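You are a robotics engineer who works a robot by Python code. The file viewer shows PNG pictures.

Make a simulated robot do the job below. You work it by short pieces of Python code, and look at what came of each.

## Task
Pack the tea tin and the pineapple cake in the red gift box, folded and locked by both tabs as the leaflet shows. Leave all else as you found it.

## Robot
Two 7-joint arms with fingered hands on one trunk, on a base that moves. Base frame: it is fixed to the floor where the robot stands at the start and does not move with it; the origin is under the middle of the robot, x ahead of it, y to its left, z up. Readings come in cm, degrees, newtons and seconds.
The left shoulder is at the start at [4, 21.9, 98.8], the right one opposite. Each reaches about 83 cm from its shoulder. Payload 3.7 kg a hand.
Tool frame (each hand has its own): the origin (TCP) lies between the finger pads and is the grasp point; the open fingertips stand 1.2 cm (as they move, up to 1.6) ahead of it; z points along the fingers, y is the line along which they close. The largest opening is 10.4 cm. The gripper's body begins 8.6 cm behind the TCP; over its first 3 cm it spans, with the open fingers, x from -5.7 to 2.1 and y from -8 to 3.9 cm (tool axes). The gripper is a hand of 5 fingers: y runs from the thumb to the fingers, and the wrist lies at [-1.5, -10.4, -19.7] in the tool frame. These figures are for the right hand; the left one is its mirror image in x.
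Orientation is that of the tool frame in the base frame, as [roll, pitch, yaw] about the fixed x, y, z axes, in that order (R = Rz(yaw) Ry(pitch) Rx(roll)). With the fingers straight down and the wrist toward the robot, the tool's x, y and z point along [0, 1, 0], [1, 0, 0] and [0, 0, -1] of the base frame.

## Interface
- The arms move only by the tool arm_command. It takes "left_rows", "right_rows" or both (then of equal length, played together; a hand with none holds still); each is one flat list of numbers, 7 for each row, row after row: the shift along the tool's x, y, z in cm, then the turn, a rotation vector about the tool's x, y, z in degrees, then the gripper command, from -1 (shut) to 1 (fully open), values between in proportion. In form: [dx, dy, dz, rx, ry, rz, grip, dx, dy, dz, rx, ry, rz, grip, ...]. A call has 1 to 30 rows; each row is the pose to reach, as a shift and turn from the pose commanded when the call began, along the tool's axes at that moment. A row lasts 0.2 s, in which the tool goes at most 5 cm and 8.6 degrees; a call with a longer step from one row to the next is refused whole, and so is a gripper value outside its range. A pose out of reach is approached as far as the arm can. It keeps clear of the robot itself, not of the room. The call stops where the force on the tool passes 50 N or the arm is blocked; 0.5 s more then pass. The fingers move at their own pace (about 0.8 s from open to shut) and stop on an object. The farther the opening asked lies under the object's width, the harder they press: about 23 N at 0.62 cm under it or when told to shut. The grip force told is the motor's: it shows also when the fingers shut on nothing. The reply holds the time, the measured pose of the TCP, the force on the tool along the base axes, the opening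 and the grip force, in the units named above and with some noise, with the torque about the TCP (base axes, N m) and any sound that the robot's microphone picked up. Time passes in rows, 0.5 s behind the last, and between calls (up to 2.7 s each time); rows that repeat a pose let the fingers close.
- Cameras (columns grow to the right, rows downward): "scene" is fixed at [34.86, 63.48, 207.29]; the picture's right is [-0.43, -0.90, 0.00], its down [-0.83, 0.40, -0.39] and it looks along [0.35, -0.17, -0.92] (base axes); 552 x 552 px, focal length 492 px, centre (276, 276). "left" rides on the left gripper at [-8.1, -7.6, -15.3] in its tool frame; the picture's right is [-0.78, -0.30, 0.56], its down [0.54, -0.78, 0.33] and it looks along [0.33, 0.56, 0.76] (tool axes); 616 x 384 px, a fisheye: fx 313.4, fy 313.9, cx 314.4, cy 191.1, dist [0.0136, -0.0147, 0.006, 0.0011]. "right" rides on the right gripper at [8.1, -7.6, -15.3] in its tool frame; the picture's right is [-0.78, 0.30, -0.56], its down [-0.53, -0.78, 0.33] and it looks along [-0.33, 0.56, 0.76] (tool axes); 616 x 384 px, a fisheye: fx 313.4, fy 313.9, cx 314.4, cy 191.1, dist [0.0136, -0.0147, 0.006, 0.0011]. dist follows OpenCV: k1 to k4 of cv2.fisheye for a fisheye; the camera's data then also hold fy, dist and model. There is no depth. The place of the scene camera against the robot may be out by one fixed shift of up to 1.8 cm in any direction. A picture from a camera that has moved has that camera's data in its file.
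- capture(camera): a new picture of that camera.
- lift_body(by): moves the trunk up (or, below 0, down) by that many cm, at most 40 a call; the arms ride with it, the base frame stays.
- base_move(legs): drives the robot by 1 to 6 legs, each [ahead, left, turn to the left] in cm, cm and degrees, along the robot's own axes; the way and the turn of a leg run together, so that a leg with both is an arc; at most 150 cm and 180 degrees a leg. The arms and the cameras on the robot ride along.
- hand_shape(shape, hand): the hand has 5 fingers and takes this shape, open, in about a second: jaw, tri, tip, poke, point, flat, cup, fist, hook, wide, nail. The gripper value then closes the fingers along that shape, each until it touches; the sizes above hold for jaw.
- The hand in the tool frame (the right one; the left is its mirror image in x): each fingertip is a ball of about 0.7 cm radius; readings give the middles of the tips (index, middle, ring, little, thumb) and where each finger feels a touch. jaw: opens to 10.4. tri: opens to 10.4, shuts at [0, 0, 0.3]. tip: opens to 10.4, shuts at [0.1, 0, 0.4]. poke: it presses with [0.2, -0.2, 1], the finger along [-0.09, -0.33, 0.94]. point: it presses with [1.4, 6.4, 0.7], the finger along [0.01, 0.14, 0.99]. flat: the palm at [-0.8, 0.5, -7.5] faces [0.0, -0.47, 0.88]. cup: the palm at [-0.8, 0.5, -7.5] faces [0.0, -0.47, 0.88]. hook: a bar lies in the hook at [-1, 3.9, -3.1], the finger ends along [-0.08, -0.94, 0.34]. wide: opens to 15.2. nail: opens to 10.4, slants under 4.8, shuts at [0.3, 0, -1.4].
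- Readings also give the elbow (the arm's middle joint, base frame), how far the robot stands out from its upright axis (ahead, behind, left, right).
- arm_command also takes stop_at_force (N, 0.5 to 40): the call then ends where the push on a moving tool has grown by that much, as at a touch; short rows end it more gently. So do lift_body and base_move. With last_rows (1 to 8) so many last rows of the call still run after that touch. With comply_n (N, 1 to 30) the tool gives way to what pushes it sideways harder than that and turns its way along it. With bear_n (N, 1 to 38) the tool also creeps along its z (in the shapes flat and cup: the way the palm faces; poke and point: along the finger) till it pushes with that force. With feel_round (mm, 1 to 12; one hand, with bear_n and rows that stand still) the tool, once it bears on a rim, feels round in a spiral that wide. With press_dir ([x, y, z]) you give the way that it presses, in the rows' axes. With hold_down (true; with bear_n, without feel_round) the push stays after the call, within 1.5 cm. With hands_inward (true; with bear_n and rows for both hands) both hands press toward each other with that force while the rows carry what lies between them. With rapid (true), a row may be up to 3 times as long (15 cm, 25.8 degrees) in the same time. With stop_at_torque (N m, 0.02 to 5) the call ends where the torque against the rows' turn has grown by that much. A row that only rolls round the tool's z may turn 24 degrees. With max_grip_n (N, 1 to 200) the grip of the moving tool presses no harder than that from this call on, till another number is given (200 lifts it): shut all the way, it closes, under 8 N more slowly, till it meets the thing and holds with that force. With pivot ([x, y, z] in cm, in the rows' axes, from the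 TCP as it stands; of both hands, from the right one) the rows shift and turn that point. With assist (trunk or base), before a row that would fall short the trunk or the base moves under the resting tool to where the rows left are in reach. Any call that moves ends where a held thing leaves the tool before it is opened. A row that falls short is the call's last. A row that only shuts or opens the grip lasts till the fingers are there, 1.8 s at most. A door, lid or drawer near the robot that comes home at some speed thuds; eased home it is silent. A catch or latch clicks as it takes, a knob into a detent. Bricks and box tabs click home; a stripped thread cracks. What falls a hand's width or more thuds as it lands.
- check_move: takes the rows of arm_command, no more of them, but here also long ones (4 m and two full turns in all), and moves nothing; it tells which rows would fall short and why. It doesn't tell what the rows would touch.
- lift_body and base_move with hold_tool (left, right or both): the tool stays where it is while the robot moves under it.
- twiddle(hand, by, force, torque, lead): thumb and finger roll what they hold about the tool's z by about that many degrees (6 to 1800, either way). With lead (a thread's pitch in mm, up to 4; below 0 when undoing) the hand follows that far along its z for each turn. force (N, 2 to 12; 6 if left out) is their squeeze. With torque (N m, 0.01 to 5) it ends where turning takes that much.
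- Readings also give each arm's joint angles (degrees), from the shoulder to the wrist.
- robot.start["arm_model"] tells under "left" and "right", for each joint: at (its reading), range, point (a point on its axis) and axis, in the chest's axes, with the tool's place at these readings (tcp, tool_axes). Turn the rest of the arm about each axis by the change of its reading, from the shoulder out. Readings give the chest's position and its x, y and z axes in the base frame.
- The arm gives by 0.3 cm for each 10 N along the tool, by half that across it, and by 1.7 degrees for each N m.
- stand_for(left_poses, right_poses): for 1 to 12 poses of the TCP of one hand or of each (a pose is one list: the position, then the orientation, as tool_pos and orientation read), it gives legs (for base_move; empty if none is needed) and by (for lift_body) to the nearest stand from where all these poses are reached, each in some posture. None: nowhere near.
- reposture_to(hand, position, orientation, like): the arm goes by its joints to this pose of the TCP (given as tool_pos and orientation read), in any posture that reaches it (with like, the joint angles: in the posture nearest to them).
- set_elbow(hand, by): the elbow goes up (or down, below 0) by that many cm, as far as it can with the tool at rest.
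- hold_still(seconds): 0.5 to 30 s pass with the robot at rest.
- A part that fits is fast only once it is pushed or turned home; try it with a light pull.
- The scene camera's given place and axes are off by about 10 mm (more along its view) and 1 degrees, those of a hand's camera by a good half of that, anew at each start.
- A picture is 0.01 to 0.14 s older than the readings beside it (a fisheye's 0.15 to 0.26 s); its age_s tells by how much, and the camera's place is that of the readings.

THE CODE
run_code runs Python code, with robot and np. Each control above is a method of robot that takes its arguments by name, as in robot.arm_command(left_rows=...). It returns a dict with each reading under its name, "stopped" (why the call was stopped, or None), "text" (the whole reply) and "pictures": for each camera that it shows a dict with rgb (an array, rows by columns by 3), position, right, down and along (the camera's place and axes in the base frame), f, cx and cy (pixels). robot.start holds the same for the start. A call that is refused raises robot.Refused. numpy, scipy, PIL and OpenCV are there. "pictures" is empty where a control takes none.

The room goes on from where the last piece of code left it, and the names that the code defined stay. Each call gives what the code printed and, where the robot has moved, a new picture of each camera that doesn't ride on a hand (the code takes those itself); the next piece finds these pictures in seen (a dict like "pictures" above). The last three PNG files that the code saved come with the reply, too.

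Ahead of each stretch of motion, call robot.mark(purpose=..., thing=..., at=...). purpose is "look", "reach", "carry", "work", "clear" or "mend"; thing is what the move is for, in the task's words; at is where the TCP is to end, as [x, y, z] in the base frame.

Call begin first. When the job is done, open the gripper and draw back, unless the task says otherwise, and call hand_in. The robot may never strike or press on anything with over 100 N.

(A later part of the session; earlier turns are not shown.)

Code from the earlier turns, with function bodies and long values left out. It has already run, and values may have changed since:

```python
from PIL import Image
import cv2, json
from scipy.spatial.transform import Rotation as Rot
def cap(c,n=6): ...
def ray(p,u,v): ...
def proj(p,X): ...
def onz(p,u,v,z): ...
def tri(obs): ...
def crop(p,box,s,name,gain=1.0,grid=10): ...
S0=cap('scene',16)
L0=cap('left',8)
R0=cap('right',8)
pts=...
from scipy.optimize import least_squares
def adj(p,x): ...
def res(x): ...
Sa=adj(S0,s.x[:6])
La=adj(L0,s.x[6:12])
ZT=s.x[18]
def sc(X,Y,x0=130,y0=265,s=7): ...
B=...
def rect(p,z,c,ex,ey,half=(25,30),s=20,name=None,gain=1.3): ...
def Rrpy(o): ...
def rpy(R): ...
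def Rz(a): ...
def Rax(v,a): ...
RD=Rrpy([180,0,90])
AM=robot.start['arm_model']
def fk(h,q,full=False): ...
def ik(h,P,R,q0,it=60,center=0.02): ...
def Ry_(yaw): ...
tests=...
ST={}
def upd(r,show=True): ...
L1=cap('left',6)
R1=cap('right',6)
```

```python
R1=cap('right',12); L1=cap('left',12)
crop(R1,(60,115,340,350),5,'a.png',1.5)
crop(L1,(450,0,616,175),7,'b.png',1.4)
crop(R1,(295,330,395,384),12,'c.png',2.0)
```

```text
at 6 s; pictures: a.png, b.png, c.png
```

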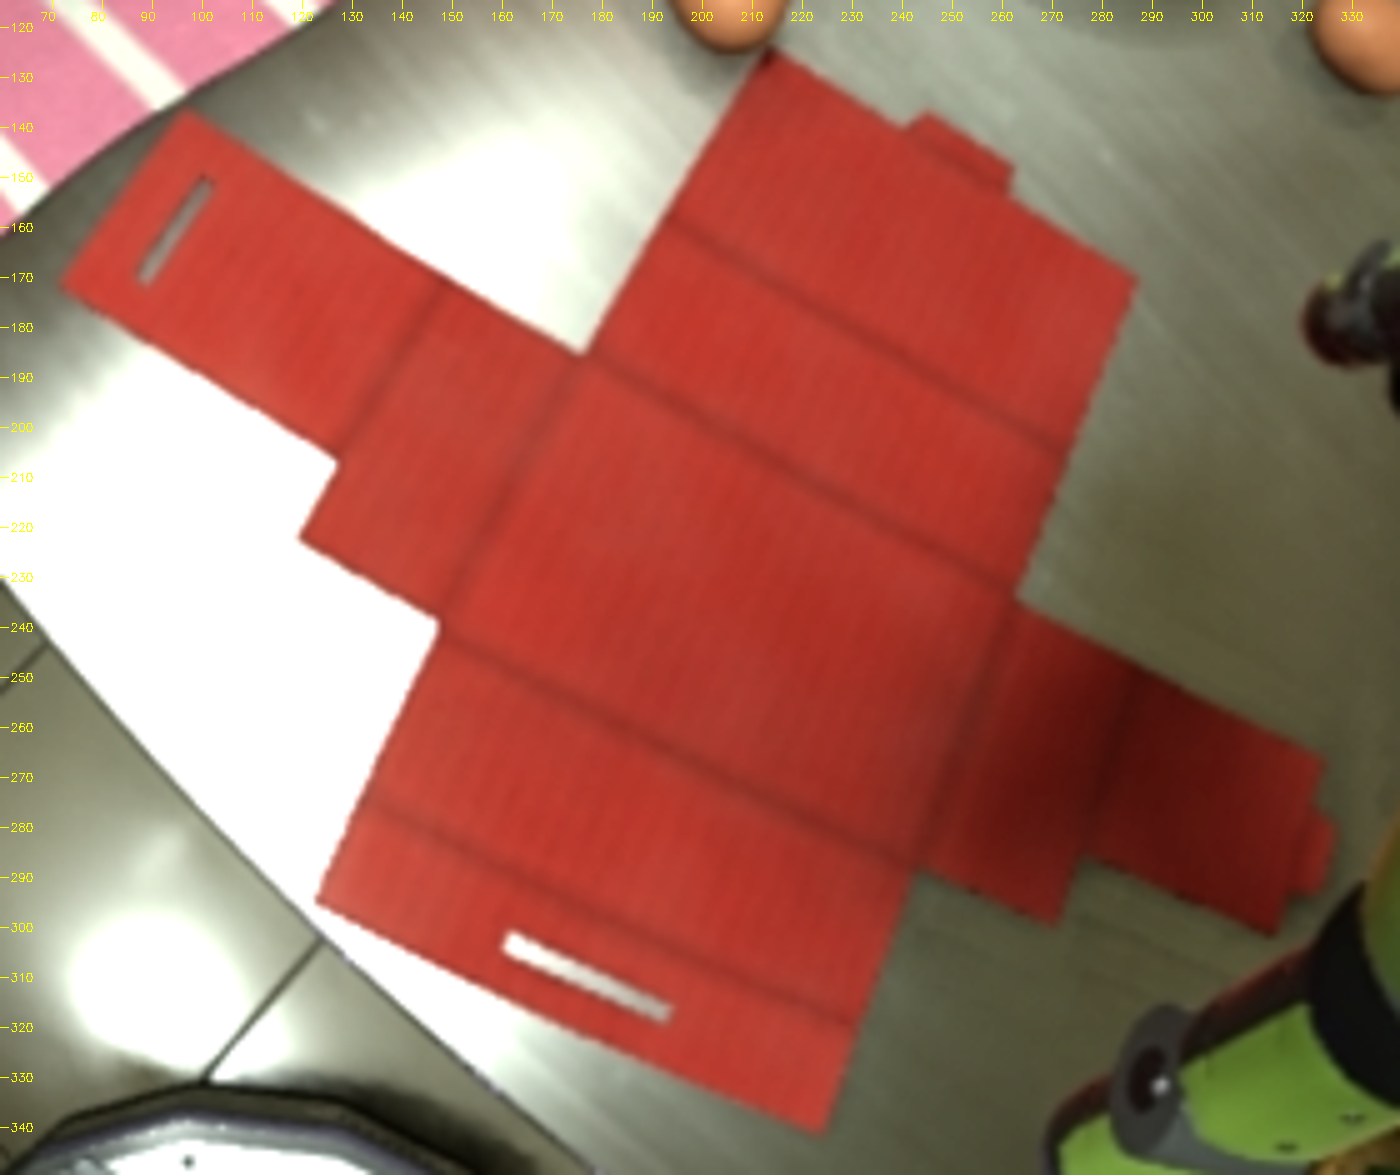

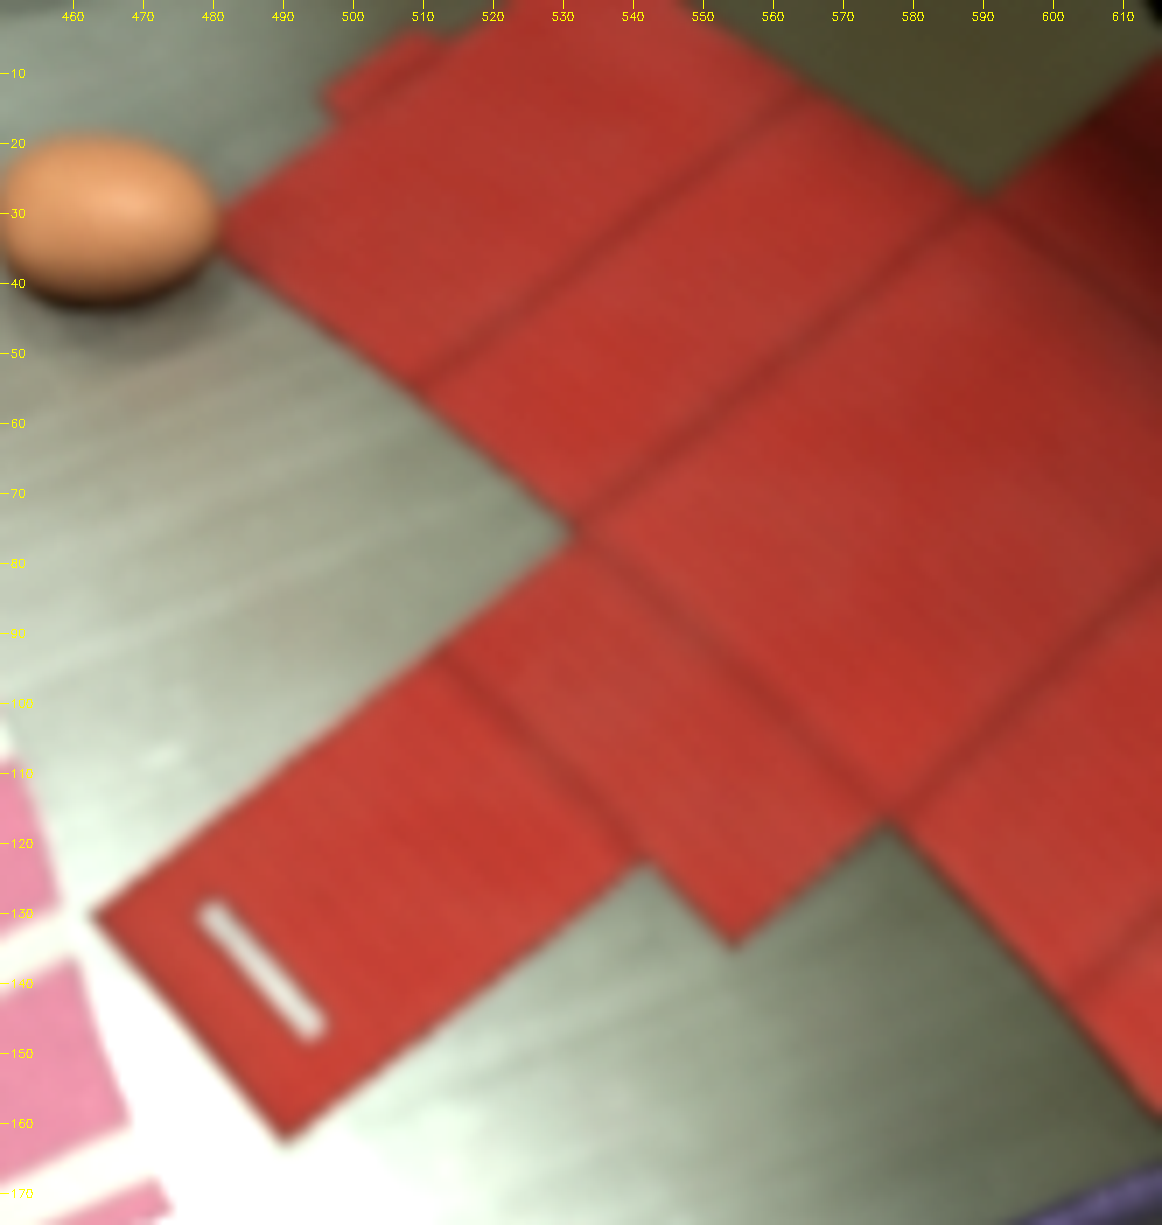

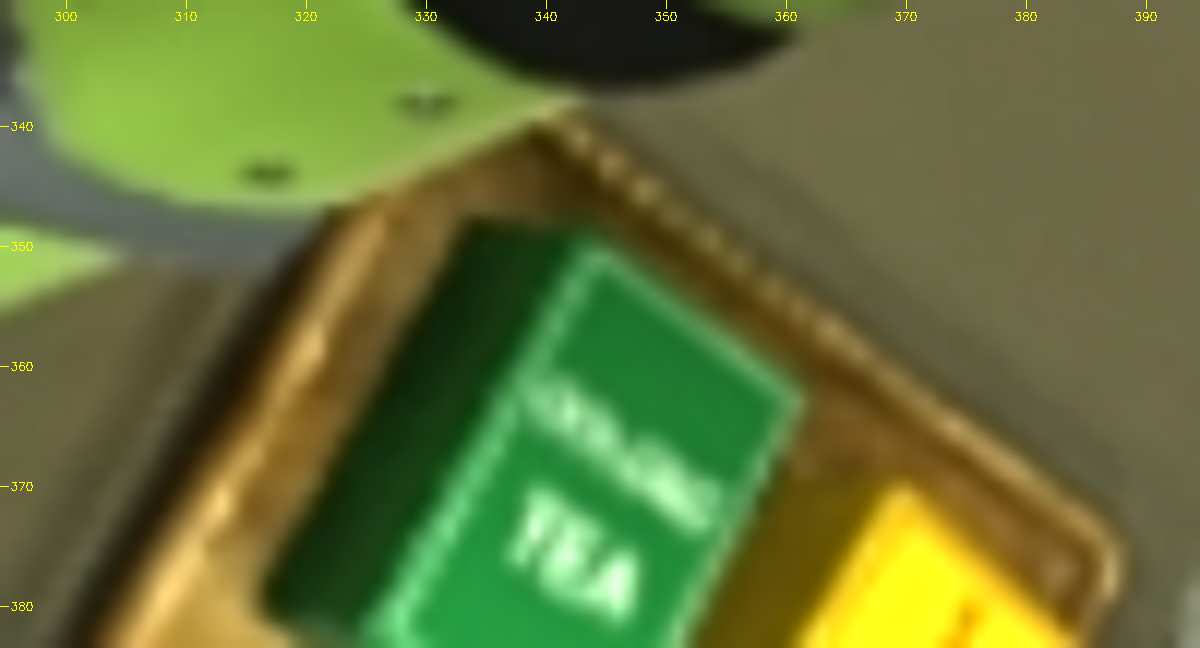

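```python
def adjc(p,x):
    q=dict(p); M=np.array([p['right'],p['down'],p['along']],float).T
    U,_,Vt=np.linalg.svd(M); M=U@Vt
    q['position']=np.array(p['position'])+M@x[:3]
    M2=M@Rot.from_rotvec(np.radians(x[3:6])).as_matrix()
    q['right'],q['down'],q['along']=M2.T
    return q
r1=lambda X,Y: sc(X,Y,60,115,5); l1=lambda X,Y: sc(X,Y,450,0,7); r1c=lambda X,Y: sc(X,Y,295,330,12)
OB={}
def add(n,v,uv): OB.setdefault(n,{})[v]=uv
for k,d in pts.items():
    k2={'baseFR':'bFR','baseNR':'bNR'}.get(k,k)
    for c_,uv in d.items(): add(k2,c_+'0',uv)
for k,uv in B.items():
    if k in ('egg','ls0','ls1','ns0','ns1'): continue
    add(k,'S0',uv)
for k,XY in dict(bFL=(584,355),bFR=(1014,598),bNR=(919,871),bNL=(441,624),lidFL=(771,45),lidFR=(1139,280),tabL0=(903,129),tabL1=(928,111),tabR1=(1016,166),tabR0=(1010,198),
  rfF=(1326,760),rfN=(1274,939),rwN=(1057,930),rwN2=(1084,854),lfF=(185,107),lfN=(58,288),lwN=(298,539),lwN2=(340,460),nL=(314,902),nR=(825,1137),rt1=(1337,824),rt2=(1320,895),rt0=(1312,808),rt3=(1289,893),
  lidcL=(668,212),lidcR=(1070,452),lwF=(447,280),rwF=(1144,669),ncL=(366,795),ncR=(858,1027)).items(): add(k,'R1',r1(*XY))
for k,XY in dict(bFL=(575,530),bFR=(984,198),bNL=(886,818),lfF=(86,915),lfN=(286,1148),lwN=(735,953),lwN2=(648,862),lidFL=(206,232),lwF=(436,650),lidcL=(412,395),lidcR=(813,87),ncL=(1066,1008),tabL1=(316,96),tabL0=(338,123)).items(): add(k,'L1',l1(*XY))
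add('tinFL','R1',r1c(590,235)); add('tinFR','R1',r1c(810,395)); add('cakeFL','R1',r1c(900,480))
V={'S0':S0,'L0':L0,'R0':R0,'L1':L1,'R1':R1}
names=list(OB)
X0=np.array([onz(V[list(OB[k])[0]],*list(OB[k].values())[0],85.4 if k[:3] in('tin','cak') else 82.3) for k in names])
def cams(x):
    cs={}
    for v in V:
        i='SLR'.index(v[0]); cs[v]=adjc(V[v],x[6*i:6*i+6])
        if v in('L0','R0'):
            q=cs[v]; R=Rz(x[21]); q['position']=R@q['position']+[x[19],x[20],0]
            for k in('right','down','along'): q[k]=R@q[k]
    return cs
def res(x):
    cs=cams(x); X=x[22:].reshape(-1,3); r=[]
    for k,Xk in zip(names,X):
        for v,uv in OB[k].items(): r+=list((proj(cs[v],Xk)[0]-uv)/(0.9 if k[:3] in('tin','cak') or k=='tab' else 0.5))
        if k[:3] not in('tin','cak'): r.append((Xk[2]-x[18]-(0 if k=='tab' else 0.15))/0.05)
    r+=list(x[0:3]/np.array([1.2,1.2,1.6]))+list(x[3:6]/0.7)+list(x[6:9]/0.4)+list(x[9:12]/0.45)+list(x[12:15]/0.4)+list(x[15:18]/0.45)+list(x[19:22]/np.array([.3,.3,.2]))
    for pre in('tin','cak'):
        g=np.array([X[i,2] for i,k in enumerate(names) if k[:3]==pre]); r+=list((g-g.mean())/0.05)
    return np.array(r)
s=least_squares(res,np.r_[np.zeros(18),82.2,0,0,0,X0.ravel()])
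sd=np.sqrt(np.diag(np.linalg.inv(s.jac.T@s.jac)))
print(s.x[:22],'\n',sd[:22],s.cost,len(s.fun)-len(s.x))
XX=dict(zip(names,s.x[22:].reshape(-1,3))); CC={'scene':s.x[:6].copy(),'left':s.x[6:12].copy(),'right':s.x[12:18].copy()}; ZT=s.x[18]
c=(XX['bFL']+XX['bFR']+XX['bNR']+XX['bNL'])/4
ey=(XX['lfF']-XX['rfF']); ey[2]=0; ey/=np.linalg.norm(ey); ex=np.cross(ey,[0,0,1])
print(c,np.degrees(np.arctan2(ex[1],ex[0])))
for k in XX: print(k,XX[k],np.array([(XX[k]-c)@ex,(XX[k]-c)@ey]))
R1a=adjc(R1,CC['right']); L1a=adjc(L1,CC['left'])
for n,XY in dict(a=(203,175),b=(214,183),c=(146,288),d=(135,280),e=(511,929),f=(502,951),g=(667,1026),h=(676,1005)).items():
    X=onz(R1a,*r1(*XY),ZT+0.1); print(n,np.array([(X-c)@ex,(X-c)@ey]))
rect(R1a,ZT+0.15,c,ex,ey,(20,23),28,'a.png',1.4);
```

```text
[ 0.52  0.03 -2.73 -0.21 -0.35  0.57  0.74 -0.12  0.38 -0.35  0.26 -0.01 -0.13 -0.46 -0.56 -0.14  0.2  -0.03 81.9   0.07  0.01 -0.06] 
 [0.81 0.79 0.54 0.36 0.35 0.22 0.3  0.3  0.29 0.21 0.15 0.21 0.29 0.29 0.29 0.23 0.24 0.19 0.35 0.24 0.27 0.15] 38.45001297360484 141
[71.12 61.68 82.05] -2.3000728280701974
tinFL [61.84 36.47 85.1 ] [ -8.26 -25.56]
tinFR [60.28 31.97 85.09] [ -9.63 -30.11]
tinNR [54.21 34.07 85.07] [-15.78 -28.26]
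tinNL [55.82 38.58 85.09] [-14.36 -23.69]
cakeFL [59.23 29.81 85.12] [-10.6  -32.32]
cakeFR [56.51 23.92 85.15] [-13.08 -38.32]
cakeNR [52.1  25.92 85.14] [-17.57 -36.49]
cakeNL [54.8  31.84 85.15] [-15.11 -30.47]
tab [42.46 25.22 81.9 ] [-27.17 -37.57]
lidFR [88.08 53.48 82.05] [17.28 -7.51]
bFR [75.36 53.9  82.03] [ 4.55 -7.6 ]
rfF [74.79 41.6  82.05] [  4.47 -19.92]
rfN [68.28 41.91 82.04] [ -2.05 -19.86]
rwN [66.09 49.53 82.06] [ -4.53 -12.34]
bNR [66.2  54.31 82.06] [-4.62 -7.56]
bFL [75.95 69.09 82.05] [4.54 7.6 ]
bNL [66.96 69.41 82.04] [-4.46  7.56]
lidFL [88.6  68.47 82.06] [17.2   7.49]
lidcL [81.27 68.83 82.04] [9.85 7.55]
lidcR [80.69 53.81 82.05] [ 9.88 -7.48]
tabL0 [88.55 63.27 82.05] [17.36  2.29]
tabL1 [89.74 62.78 82.04] [18.57  1.85]
tabR1 [89.57 59.14 82.05] [18.54 -1.8 ]
tabR0 [88.29 58.87 82.05] [17.27 -2.12]
rwN2 [68.62 49.34 82.05] [ -2.   -12.42]
rwF [75.   49.1  82.05] [  4.38 -12.41]
rt0 [73.01 41.66 82.05] [  2.69 -19.92]
rt1 [72.78 40.52 82.04] [  2.51 -21.08]
rt2 [70.24 40.61 82.05] [ -0.03 -21.09]
rt3 [69.94 41.8  82.05] [ -0.38 -19.91]
lfF [76.46 83.28 82.06] [ 4.47 21.8 ]
lfN [69.94 83.47 82.06] [-2.05 21.73]
lwN [67.13 73.97 82.04] [-4.48 12.13]
lwN2 [69.63 73.91 82.04] [-1.98 12.17]
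lwF [75.95 73.65 82.06] [ 4.35 12.16]
nL [58.72 69.67 82.05] [-12.71   7.48]
nR [58.01 54.57 82.06] [-12.81  -7.63]
ncL [61.84 69.48 82.02] [-9.58  7.43]
ncR [61.26 54.56 82.05] [-9.56 -7.51]
a [ 3.06 20.13]
b [ 3.03 19.7 ]
c [-0.68 19.59]
d [-0.66 20.  ]
e [-10.98   2.45]
f [-11.62   2.44]
g [-11.61  -2.43]
h [-10.98  -2.45]
at 6 s; pictures: a.png
```

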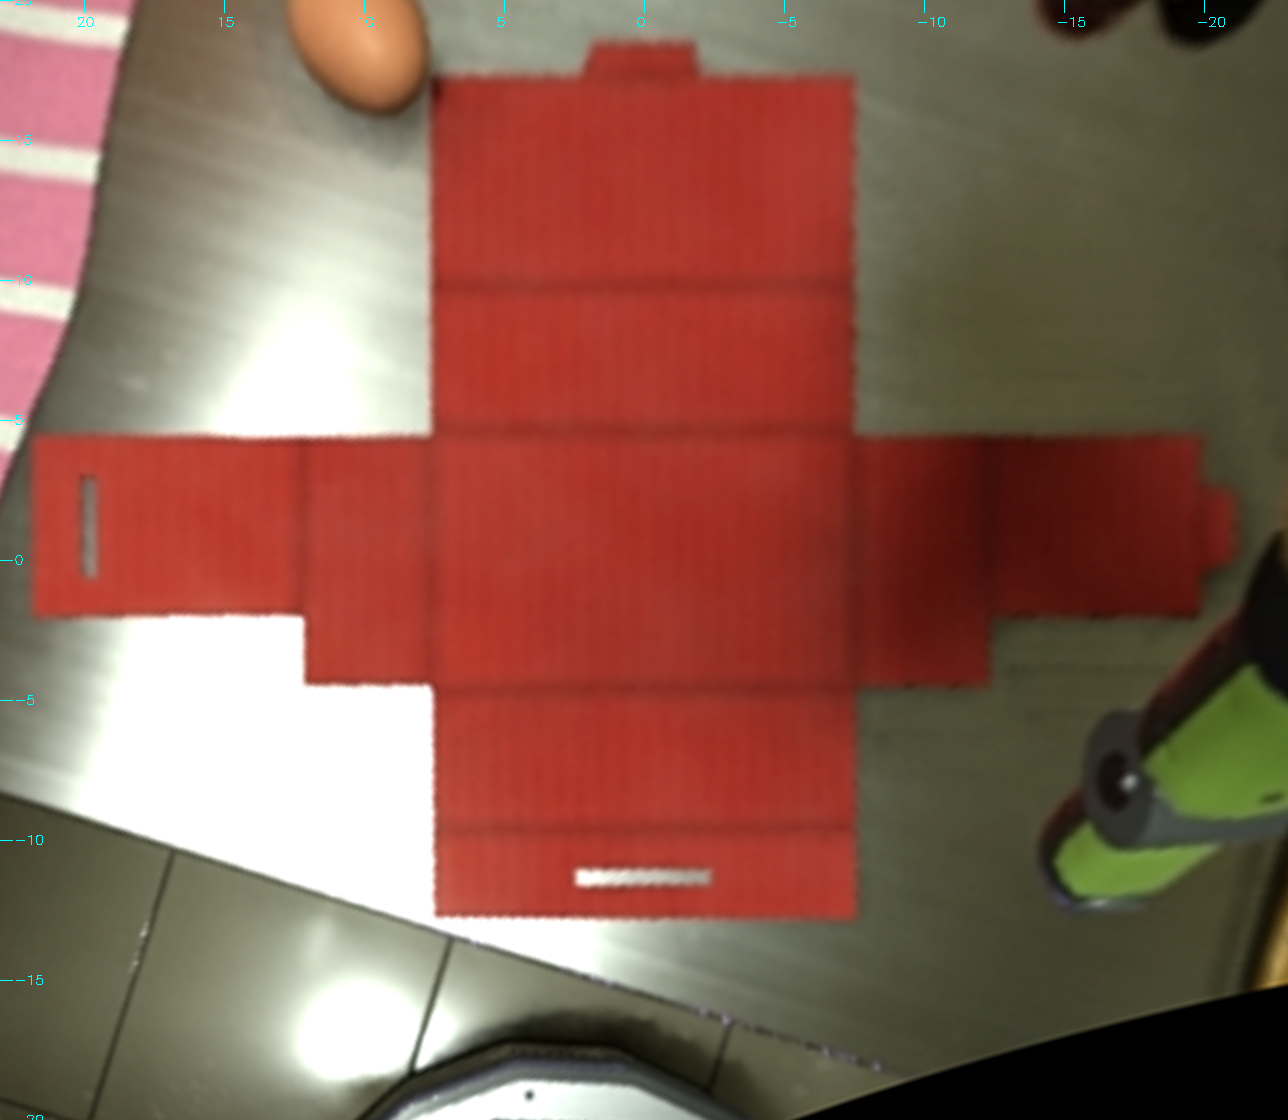

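```python
from scipy.spatial.transform import Slerp
from scipy.interpolate import PchipInterpolator
CMD={}; GR={'left':1.0,'right':1.0}
def meas(h): return np.array(ST[h+'_tool_pos'],float),Rrpy(ST[h+'_orientation'])
def cur(h): return CMD[h] if CMD.get(h) is not None else meas(h)
def gw(w,mx=10.4): return float(np.clip(2*w/mx-1,-1,1))
def path(h,wps,v=4.0,w=7.0,n=None,ease=True,smooth=True,start=None):
    P0,R0_=start if start else cur(h); Ps=[P0]; Rs=[R0_]; Gs=[GR[h]]
    for wp in wps:
        Ps.append(np.array(wp[0],float) if wp[0] is not None else Ps[-1]); Rs.append(wp[1] if len(wp)>1 and wp[1] is not None else Rs[-1]); Gs.append(wp[2] if len(wp)>2 and wp[2] is not None else Gs[-1])
    d=[max(np.linalg.norm(Ps[i+1]-Ps[i])/v,np.degrees(Rot.from_matrix(Rs[i].T@Rs[i+1]).magnitude())/w,1e-3) for i in range(len(wps))]
    T=np.r_[0,np.cumsum(d)]
    if n is None: n=max(1,int(np.ceil(T[-1]+(1 if ease and T[-1]>2 else 0))))
    if ease and n>=4:
        st=np.ones(n); st[0]=0.55; st[-1]=0.45
    else: st=np.ones(n)
    t=np.minimum(np.cumsum(st)/st.sum()*T[-1],T[-1])
    Pp=PchipInterpolator(T,np.array(Ps))(t) if smooth and len(Ps)>2 else np.array([np.interp(t,T,np.array(Ps)[:,k]) for k in range(3)]).T
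    Rr=Slerp(T,Rot.from_matrix(np.array(Rs)))(t).as_matrix(); Gg=np.interp(t,T,Gs)
    return [(Pp[i],Rr[i],float(Gg[i])) for i in range(n)]
def rows(h,pl):
    P0,R0_=cur(h); out=[]
    for P_,R_,g in pl: out+=list(R0_.T@(P_-P0))+list(np.degrees(Rot.from_matrix(R0_.T@R_).as_rotvec()))+[g]
    return [float(x) for x in out]
def brief(hs=('left','right')):
    for h in hs:
        P_,R_=meas(h)
        print(h,'pos',P_,'box',tobox(P_),'rpy',ST[h+'_orientation'],'F',ST[h+'_ft_force'],'w',ST[h+'_width'],'gf',ST[h+'_gripper_force'],'q',np.round(ST[h+'_joint angles']),'el',np.round(ST[h+'_elbow']))
        for k in ST:
            if k.startswith(h) and ('touch' in k or 'mean' in k or 'feel' in k): print('   ',k,ST[k])
KNOWN=set(robot.start.keys())
def run(left=None,right=None,check=False,full=False,**kw):
    pls={h:p for h,p in (('left',left),('right',right)) if p}
    n=max(len(p) for p in pls.values())
    for h in pls: pls[h]=list(pls[h])+[pls[h][-1]]*(n-len(pls[h]))
    a={h+'_rows':rows(h,p) for h,p in pls.items()}
    if check:
        r=robot.check_move(**a); print('CHECK',n,r['text']); return r
    r=robot.arm_command(**a,**kw)
    for k in list(ST):
        if k not in KNOWN: del ST[k]
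    upd(r,full)
    for h,p in pls.items():
        GR[h]=p[-1][2]; Pm,Rm=meas(h)
        ok=r['stopped'] is None and not any(k in kw for k in('bear_n','comply_n','pivot')) and np.linalg.norm(Pm-p[-1][0])<0.6 and np.degrees(Rot.from_matrix(Rm.T@p[-1][1]).magnitude())<2
        CMD[h]=(p[-1][0].copy(),p[-1][1].copy()) if ok else None
    if not full:
        print('t',r['clock'],'stopped',r['stopped'],{k:r[k] for k in r if k not in KNOWN and not k.startswith(('left','right'))}); brief(pls.keys())
        ex_=[l for l in r['text'].split('\n') if l.split(':')[0] not in r]
        if ex_: print('  TEXT:',ex_)
    return r
BC=np.array([c[0],c[1],ZT]); BY=-2.3
def frombox(p): return BC+Rz(BY)@np.array(p,float)
def tobox(P): return Rz(BY).T@(np.array(P,float)-BC)
def capa(c_,n=6): return adjc(cap(c_,n),CC[c_])
tin=np.mean([XX[k] for k in XX if k[:3]=='tin'],0); cake=np.mean([XX[k] for k in XX if k[:3]=='cak'],0); print(tin,cake)
Rt=Ry_(70.8); Pt=tin+Rt[:,0]*1.0; Pt[2]=84.45
pl=path('right',[(Pt+[0.5,2,12],Rt,gw(8.8)),(Pt+[0,0,6],Rt,gw(8.6))])
r=run(right=pl,check=True)
```

```text
[58.04 35.27 85.09] [55.66 27.87 85.14]
CHECK 10 every row is in reach
right fingertips at the last pose, as now bent (base frame): [[64.0, 35.0, 90.3], [63.6, 33.3, 90.2], [63.0, 31.7, 90.6], [62.3, 30.4, 92.5], [52.8, 38.3, 90.4]]
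at 6 s; pictures: scene
```

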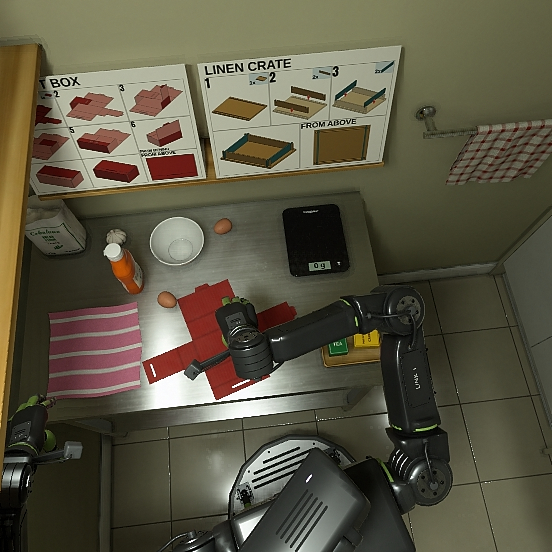

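```python
robot.mark(purpose='reach',thing='tea tin',at=[float(x) for x in Pt])
r=run(right=pl,full=True)
R2=cap('right',6); R2a=adjc(R2,CC['right'])
def over(p,box,s,name,polys=(),ptsl=(),gain=1.5):
    crop(p,box,s,name,gain); im=np.array(Image.open(name)); x0,y0=box[:2]
    for poly in polys:
        poly=np.array(poly); q=np.concatenate([np.linspace(poly[i],poly[i+1],8) for i in range(len(poly)-1)])
        uv=((proj(p,q)-[x0,y0]+0.5)*s*16).astype(np.int32); cv2.polylines(im,[uv],False,(0,255,255),1,cv2.LINE_AA,4)
    for X in ptsl:
        uv=(proj(p,X)[0]-[x0,y0]+0.5)*s; cv2.circle(im,(int(uv[0]),int(uv[1])),3,(255,0,255),-1)
    Image.fromarray(im).save(name)
def tips(h):
    P_,R_=meas(h); return P_+np.array(ST[h+'_fingertips'])@R_.T
over(R2a,(140,90,440,384),4,'a.png',[[XX[k+j] for j in('FL','FR','NR','NL','FL')] for k in('tin','cake')],tips('right'))
```

```text
clock: 9.0
left_tool_pos: [63.29, 100.19, 106.57]
left_orientation: [-179.9, 0.2, 84.9]
left_ft_force: [0.0, 0.5, -0.1]
left_ft_torque: [0.04, 0.01, 0.02]
left_width: 10.31
left_gripper_force: 0.0
left_shape: jaw
left_fingertips: [[-0.57, 5.76, 0.35], [1.1, 5.9, 0.38], [2.84, 5.94, 0.02], [4.34, 5.63, -1.82], [-0.01, -5.89, 0.18]]
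left_joint angles: [8.3, 87.3, 30.7, 113.9, 88.7, -92.8, 22.6]
left_elbow: [32.53, 113.83, 109.01]
right_tool_pos: [58.62, 36.33, 90.59]
right_orientation: [179.7, -0.2, 70.9]
right_ft_force: [0.6, -0.4, -0.2]
right_ft_torque: [-0.02, 0.01, 0.0]
right_width: 8.83
right_gripper_force: 0.0
right_shape: jaw
right_fingertips: [[0.61, 5.04, 0.47], [-1.2, 4.92, 0.36], [-2.69, 5.08, 0.09], [-4.15, 4.95, -1.55], [-0.03, -4.69, 0.43]]
right_joint angles: [100.5, 61.0, -97.7, 141.2, -122.9, 89.8, -85.1]
right_elbow: [38.32, 10.46, 111.88]
right joints allow a turn about the tool's z of: [290.0, -60.0]
trunk travel left (down, up): [-32.3, 14.9]
robot x, y, heading: [21.98, 61.21, -5.3]
stands out: [45.8, 38.7, 60.0, 55.0]
chest position: [22.0, 61.02, 108.87]
chest axes: [[0.996, -0.0888, -0.0005], [0.0888, 0.996, -0.0008], [0.0005, 0.0007, 1.0]]
at 9 s; pictures: scene, a.png
```

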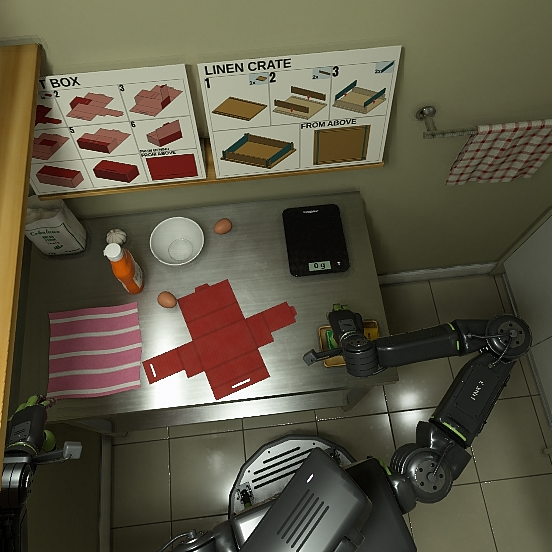

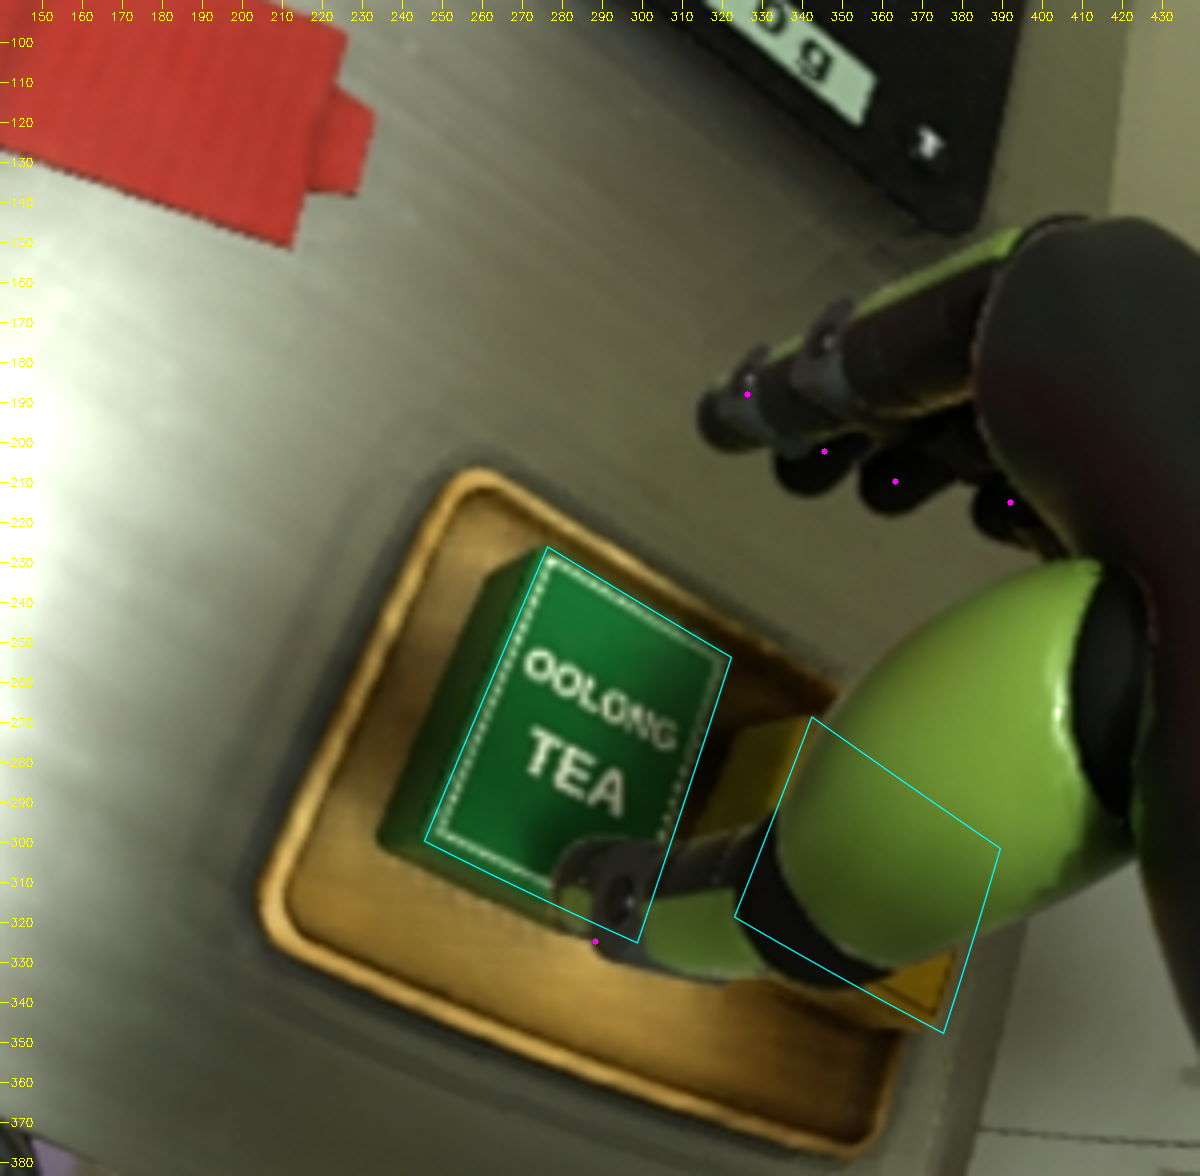

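```python
r=robot.capture(camera='right'); print(r['text'])
pl=path('right',[(Pt,Rt,gw(8.6))],v=2.0)
r=run(right=pl,stop_at_force=6)
if r['stopped'] is None:
    r=run(right=[(Pt,Rt,-1.0)],max_grip_n=10,full=True)
R3=capa('right',4)
over(R3,(140,90,440,384),4,'a.png',[[XX[k+j] for j in('FL','FR','NR','NL','FL')] for k in('tin',)],tips('right'))
```

```text
taken
t 11.8 stopped None {}
right pos [58.43 36.34 84.48] box [-11.66 -25.83   2.58] rpy [179.8, -0.2, 70.9] F [-0.5, 0.9, 0.6] w 8.66 gf 0.0 q [  91.   60. -103.  141. -136.   86.  -81.] el [ 39.  11. 109.]
clock: 13.6
left_tool_pos: [63.3, 100.18, 106.57]
left_orientation: [-179.9, 0.2, 84.9]
left_ft_force: [-0.1, 0.6, -0.6]
left_mean force: [0.05, 0.12, 0.11]
left_ft_torque: [-0.01, 0.0, 0.02]
left_width: 10.31
left_gripper_force: 0.1
left_shape: jaw
left_fingertips: [[-0.57, 5.76, 0.35], [1.1, 5.9, 0.38], [2.84, 5.94, 0.02], [4.34, 5.63, -1.82], [-0.01, -5.89, 0.18]]
left_joint angles: [8.3, 87.3, 30.7, 113.9, 88.7, -92.8, 22.6]
left_elbow: [32.53, 113.83, 109.01]
right_tool_pos: [58.44, 36.33, 84.5]
right_orientation: [179.8, -0.2, 70.9]
right_ft_force: [0.6, 0.4, 0.1]
right_mean force: [-0.1, -0.06, 0.02]
right_ft_torque: [-0.01, 0.03, 0.0]
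right_width: 6.01
right_gripper_force: 10.3
right_shape: jaw
right_fingertips: [[0.54, 3.56, 0.43], [-1.11, 3.6, 0.37], [-2.7, 3.6, -0.02], [-4.31, 3.31, -1.26], [0.13, -3.93, 0.37]]
right_touch: [[0.63, 3.12, 0.37], [-1.18, 3.09, 0.37], [-2.71, 3.0, -0.02], -, [0.13, -3.42, 0.27]]
right_joint angles: [91.2, 60.4, -103.4, 140.8, -136.4, 86.4, -81.0]
right_elbow: [38.93, 10.9, 108.76]
right joints allow a turn about the tool's z of: [280.0, -60.0]
trunk travel left (down, up): [-32.3, 14.9]
robot x, y, heading: [21.98, 61.21, -5.3]
stands out: [45.2, 38.7, 60.0, 55.0]
chest position: [22.01, 61.01, 108.87]
chest axes: [[0.996, -0.0888, -0.0005], [0.0888, 0.996, -0.0008], [0.0006, 0.0007, 1.0]]
at 14 s; pictures: scene, a.png
```

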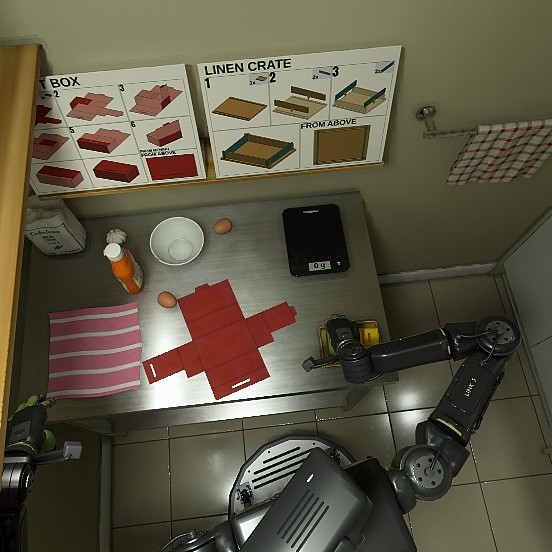

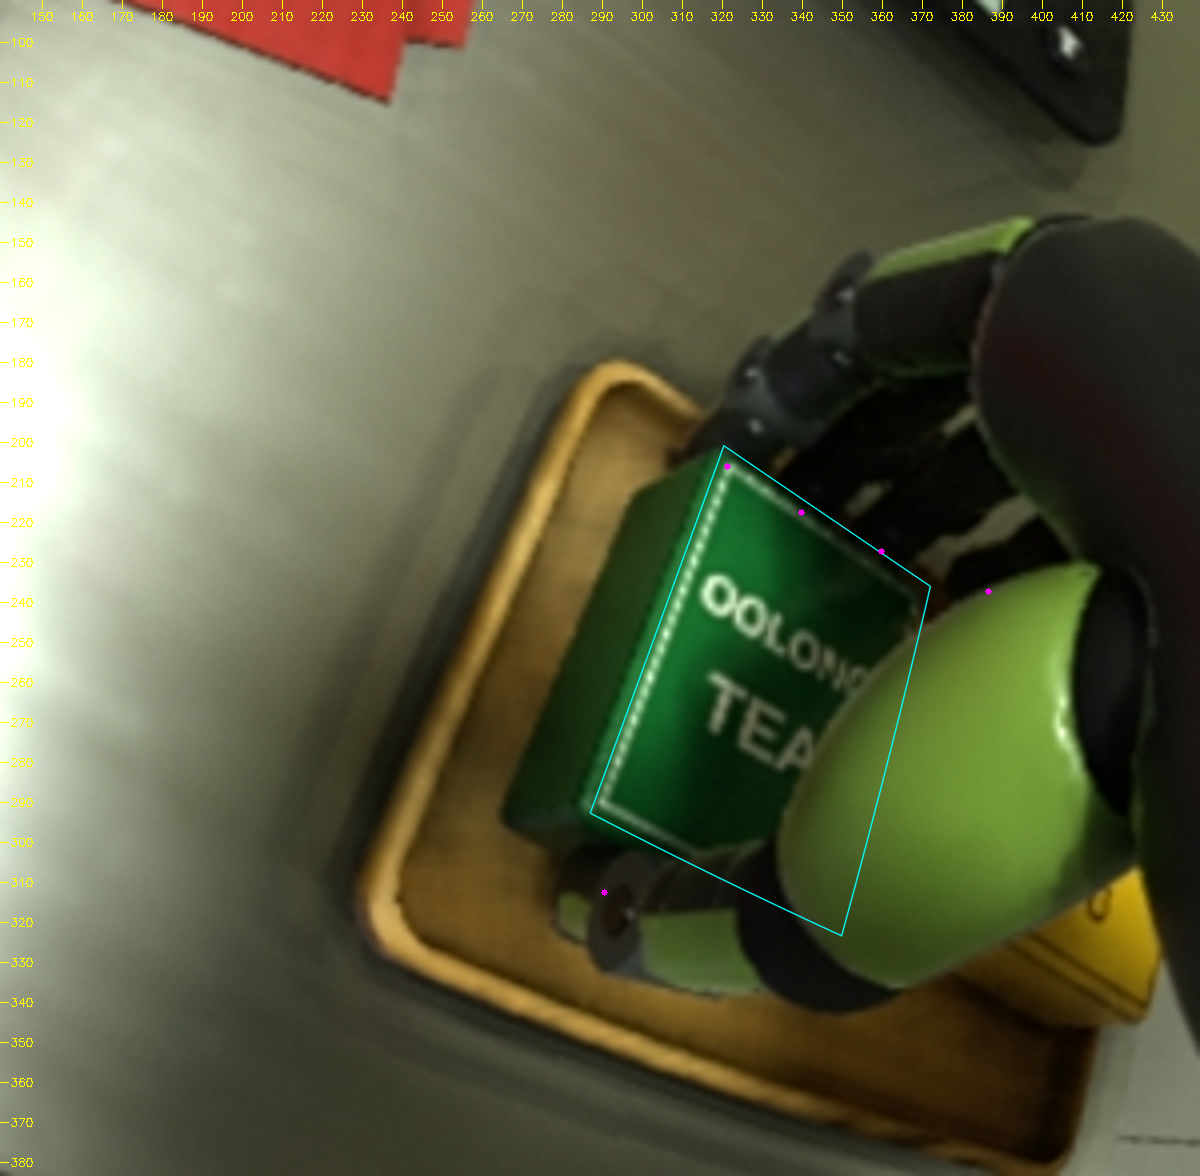

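```python
Rp=Ry_(90+BY); Pp=frombox([0.4+0.17,3.9+1.0,0]); Pp[2]=84.3
robot.mark(purpose='carry',thing='tea tin',at=[float(x) for x in Pp])
pl=path('right',[(Pt+[0.3,0.8,4.5],Rt),((Pt+Pp)/2+[0,0,7],Ry_(80)),(Pp+[-0.3,-1,4],Rp),(Pp+[0,0,1.0],Rp)],v=3.8)
r=run(right=pl)
r=run(right=path('right',[(Pp+[0,0,-0.6],Rp)],v=0.25,ease=False),stop_at_force=2.0,full=True)
R4=capa('right',6)
OUT=[(4.5,7.55),(4.45,21.8),(-2.03,21.8),(-2.03,12.15),(-4.5,12.15),(-4.5,7.55),(-12.75,7.52),(-12.75,-7.52),(-4.5,-7.55),(-4.5,-12.38),(-2.03,-12.38),(-2.03,-19.9),(-0.38,-19.9),(-0.03,-21.1),(2.45,-21.1),(2.75,-19.9),(4.45,-19.9),(4.5,-7.55),(17.27,-7.52),(17.27,-2.2),(18.55,-1.83),(18.55,1.83),(17.27,2.2),(17.27,7.52),(4.5,7.55)]
def outline(z=0.15): return [frombox([u,v,z]) for u,v in OUT]
over(R4,(0,0,616,384),2,'a.png',[outline()],tips('right'))
```

```text
t 17.2 stopped None {}
right pos [71.82 66.44 85.49] box [0.51 4.79 3.59] rpy [-180.0, -0.2, 87.8] F [-0.7, -0.6, -0.4] w 5.98 gf 9.5 q [  93.    2.  -99.   91. -124.   80.  -89.] el [ 56.  37. 110.]
    right_touch [[0.58, 3.11, 0.46], [-1.08, 3.13, 0.41], [-2.69, 3.13, 0.0], None, [0.02, -3.55, 0.32]]
clock: 19.2
left_tool_pos: [63.18, 100.36, 106.74]
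left_orientation: [-179.9, 0.2, 84.9]
left_ft_force: [-0.5, 0.3, 0.2]
left_ft_torque: [-0.01, 0.0, -0.01]
left_width: 10.31
left_gripper_force: 0.0
left_shape: jaw
left_fingertips: [[-0.57, 5.76, 0.35], [1.1, 5.9, 0.38], [2.84, 5.94, 0.02], [4.34, 5.63, -1.82], [-0.01, -5.89, 0.18]]
left_joint angles: [8.4, 89.0, 30.6, 113.4, 90.0, -92.2, 22.9]
left_elbow: [32.17, 113.69, 108.88]
right_tool_pos: [71.96, 66.7, 84.28]
right_orientation: [-180.0, -0.2, 87.8]
right_ft_force: [-0.5, 0.2, 0.9]
right_ft_torque: [-0.02, -0.03, 0.04]
right_width: 5.95
right_gripper_force: 9.8
right_shape: jaw
right_fingertips: [[0.54, 3.56, 0.43], [-1.11, 3.6, 0.37], [-2.8, 3.56, -0.02], [-4.31, 3.31, -1.26], [-0.01, -4.07, 0.31]]
right_touch: [[0.64, 3.09, 0.44], [-1.12, 3.12, 0.44], [-2.65, 3.06, -0.08], -, [-0.05, -3.5, 0.27]]
right_joint angles: [92.0, 1.8, -99.8, 90.0, -125.7, 79.1, -88.0]
right_elbow: [55.92, 36.91, 109.0]
right joints allow a turn about the tool's z of: [70.0, -60.0]
trunk travel left (down, up): [-32.0, 15.2]
robot x, y, heading: [21.98, 61.21, -5.3]
stands out: [56.2, 39.0, 60.1, 27.4]
chest position: [22.13, 61.19, 108.17]
chest axes: [[0.996, -0.0888, -0.0012], [0.0888, 0.996, -0.0025], [0.0014, 0.0024, 1.0]]
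stopped in row 7 (right hand): the force on the tool changed by as much as was asked; the commanded pose now lies on the row's line, as far along as the tool got
at 19 s; pictures: scene, a.png
```

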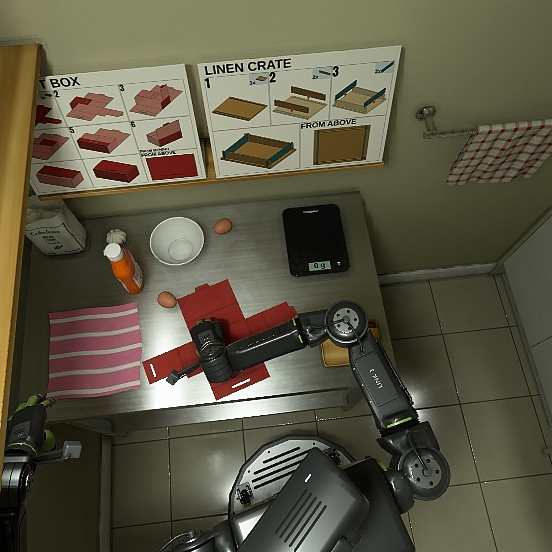

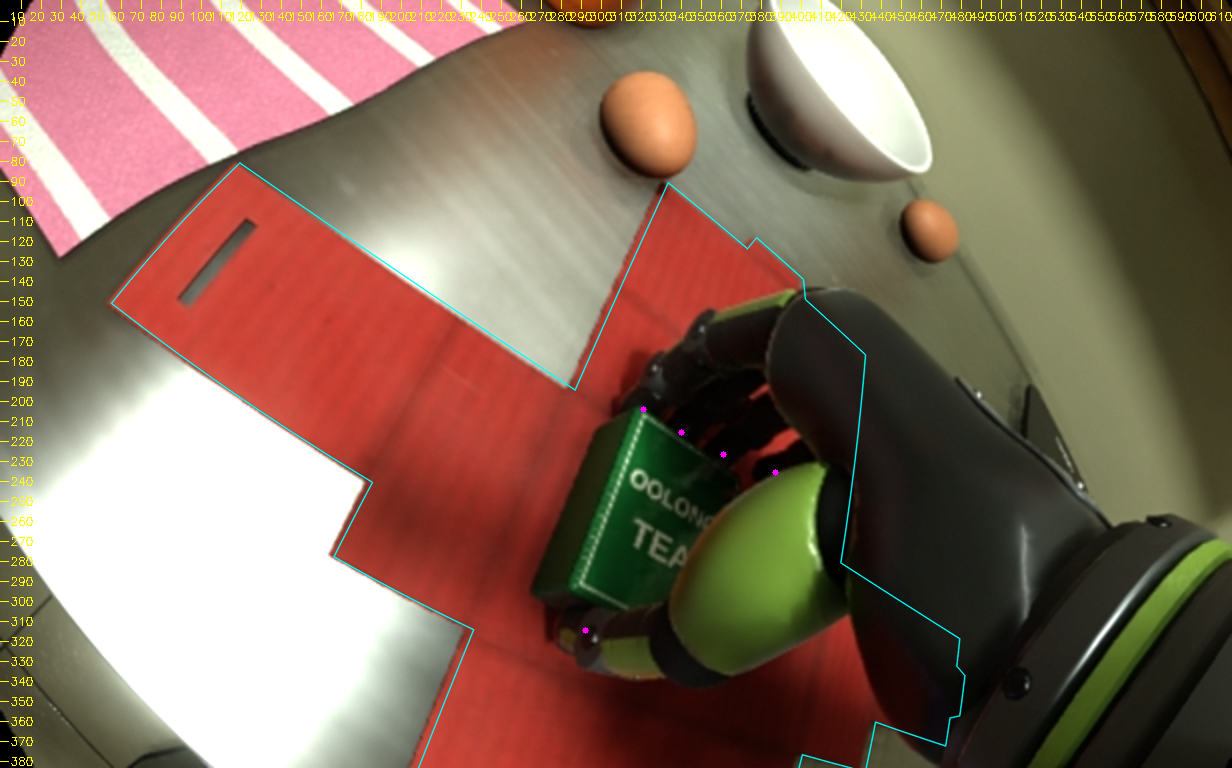

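```python
P0,R0_=meas('right')
Rc=Ry_(-24.7); Pc=cake+Rc[:,0]*1.0; Pc[2]=84.5
robot.mark(purpose='clear',thing='tea tin',at=[float(x) for x in P0+[0,0,5]])
r=run(right=[(P0,R0_,gw(8.2))])
pl=path('right',[(P0+[0,-0.3,4.5],R0_,gw(8.4)),((P0+Pc)/2+[0,0,9],Ry_(30),gw(8.6)),(Pc+[0.5,1.5,8],Ry_(-16)),(Pc+[0,0,5],Rc)],w=8.0)
r=run(right=pl,check=True)
def ikb(h,P_,R_,q0=None):
    ch=np.array(ST['chest position']); A=np.array(ST['chest axes']).T
    q,e,m,el=ik(h,A.T@(np.array(P_)-ch),A.T@R_,ST[h+'_joint angles'] if q0 is None else q0)
    return q.round(),round(e,2),round(m),(A@el+ch).round()
print(ikb('right',Pc,Rc))
print(tri([(R2a,258,208),(R3,293,182),(adjc(L0,CC['left']),337,78),(adjc(S0,CC['scene']),319,327.5)]))
```

```text
t 20.5 stopped None {}
right pos [71.91 66.43 84.24] box [0.6  4.78 2.34] rpy [-180.0, -0.2, 87.8] F [-0.4, -0.1, 0.5] w 8.25 gf 0.1 q [  92.    2. -100.   90. -126.   79.  -88.] el [ 56.  37. 109.]
    right_mean force [0.05, 0.16, -0.12]
CHECK 17 every row is in reach
right fingertips at the last pose, as now bent (base frame): [[54.9, 22.8, 89.2], [53.4, 23.6, 89.2], [51.8, 24.3, 89.5], [50.4, 24.8, 91.1], [58.5, 32.0, 89.3]]
(array([ 110.,   46., -123.,  116.,  -89.,  105.,   -5.]), np.float64(0.0), 10, array([ 44.,  15., 115.]))
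(array([63.77, 37.35, 83.03]), [0.05, 0.05, 0.1, 0.11])
at 21 s; pictures: scene
```

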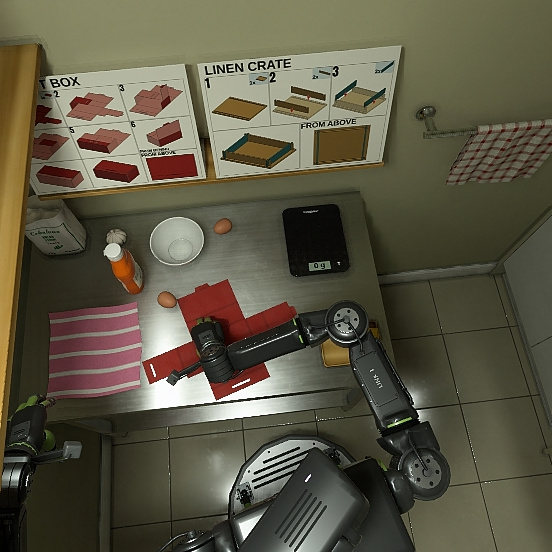

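```python
robot.mark(purpose='reach',thing='pineapple cake',at=[float(x) for x in Pc])
r=run(right=pl)
R5=capa('right',6)
over(R5,(0,0,616,384),2,'a.png',[[XX[k+j] for j in('FL','FR','NR','NL','FL')] for k in('cake',)]+[outline()],tips('right'))
```

```text
t 24.3 stopped None {}
right pos [56.27 27.35 89.81] box [-13.46 -34.9    7.91] rpy [179.8, -0.2, -25.0] F [0.1, 0.2, -0.6] w 8.54 gf 0.1 q [ 122.   46. -126.  117.  -81.  106.   -8.] el [ 43.  16. 119.]
at 24 s; pictures: scene, a.png
```

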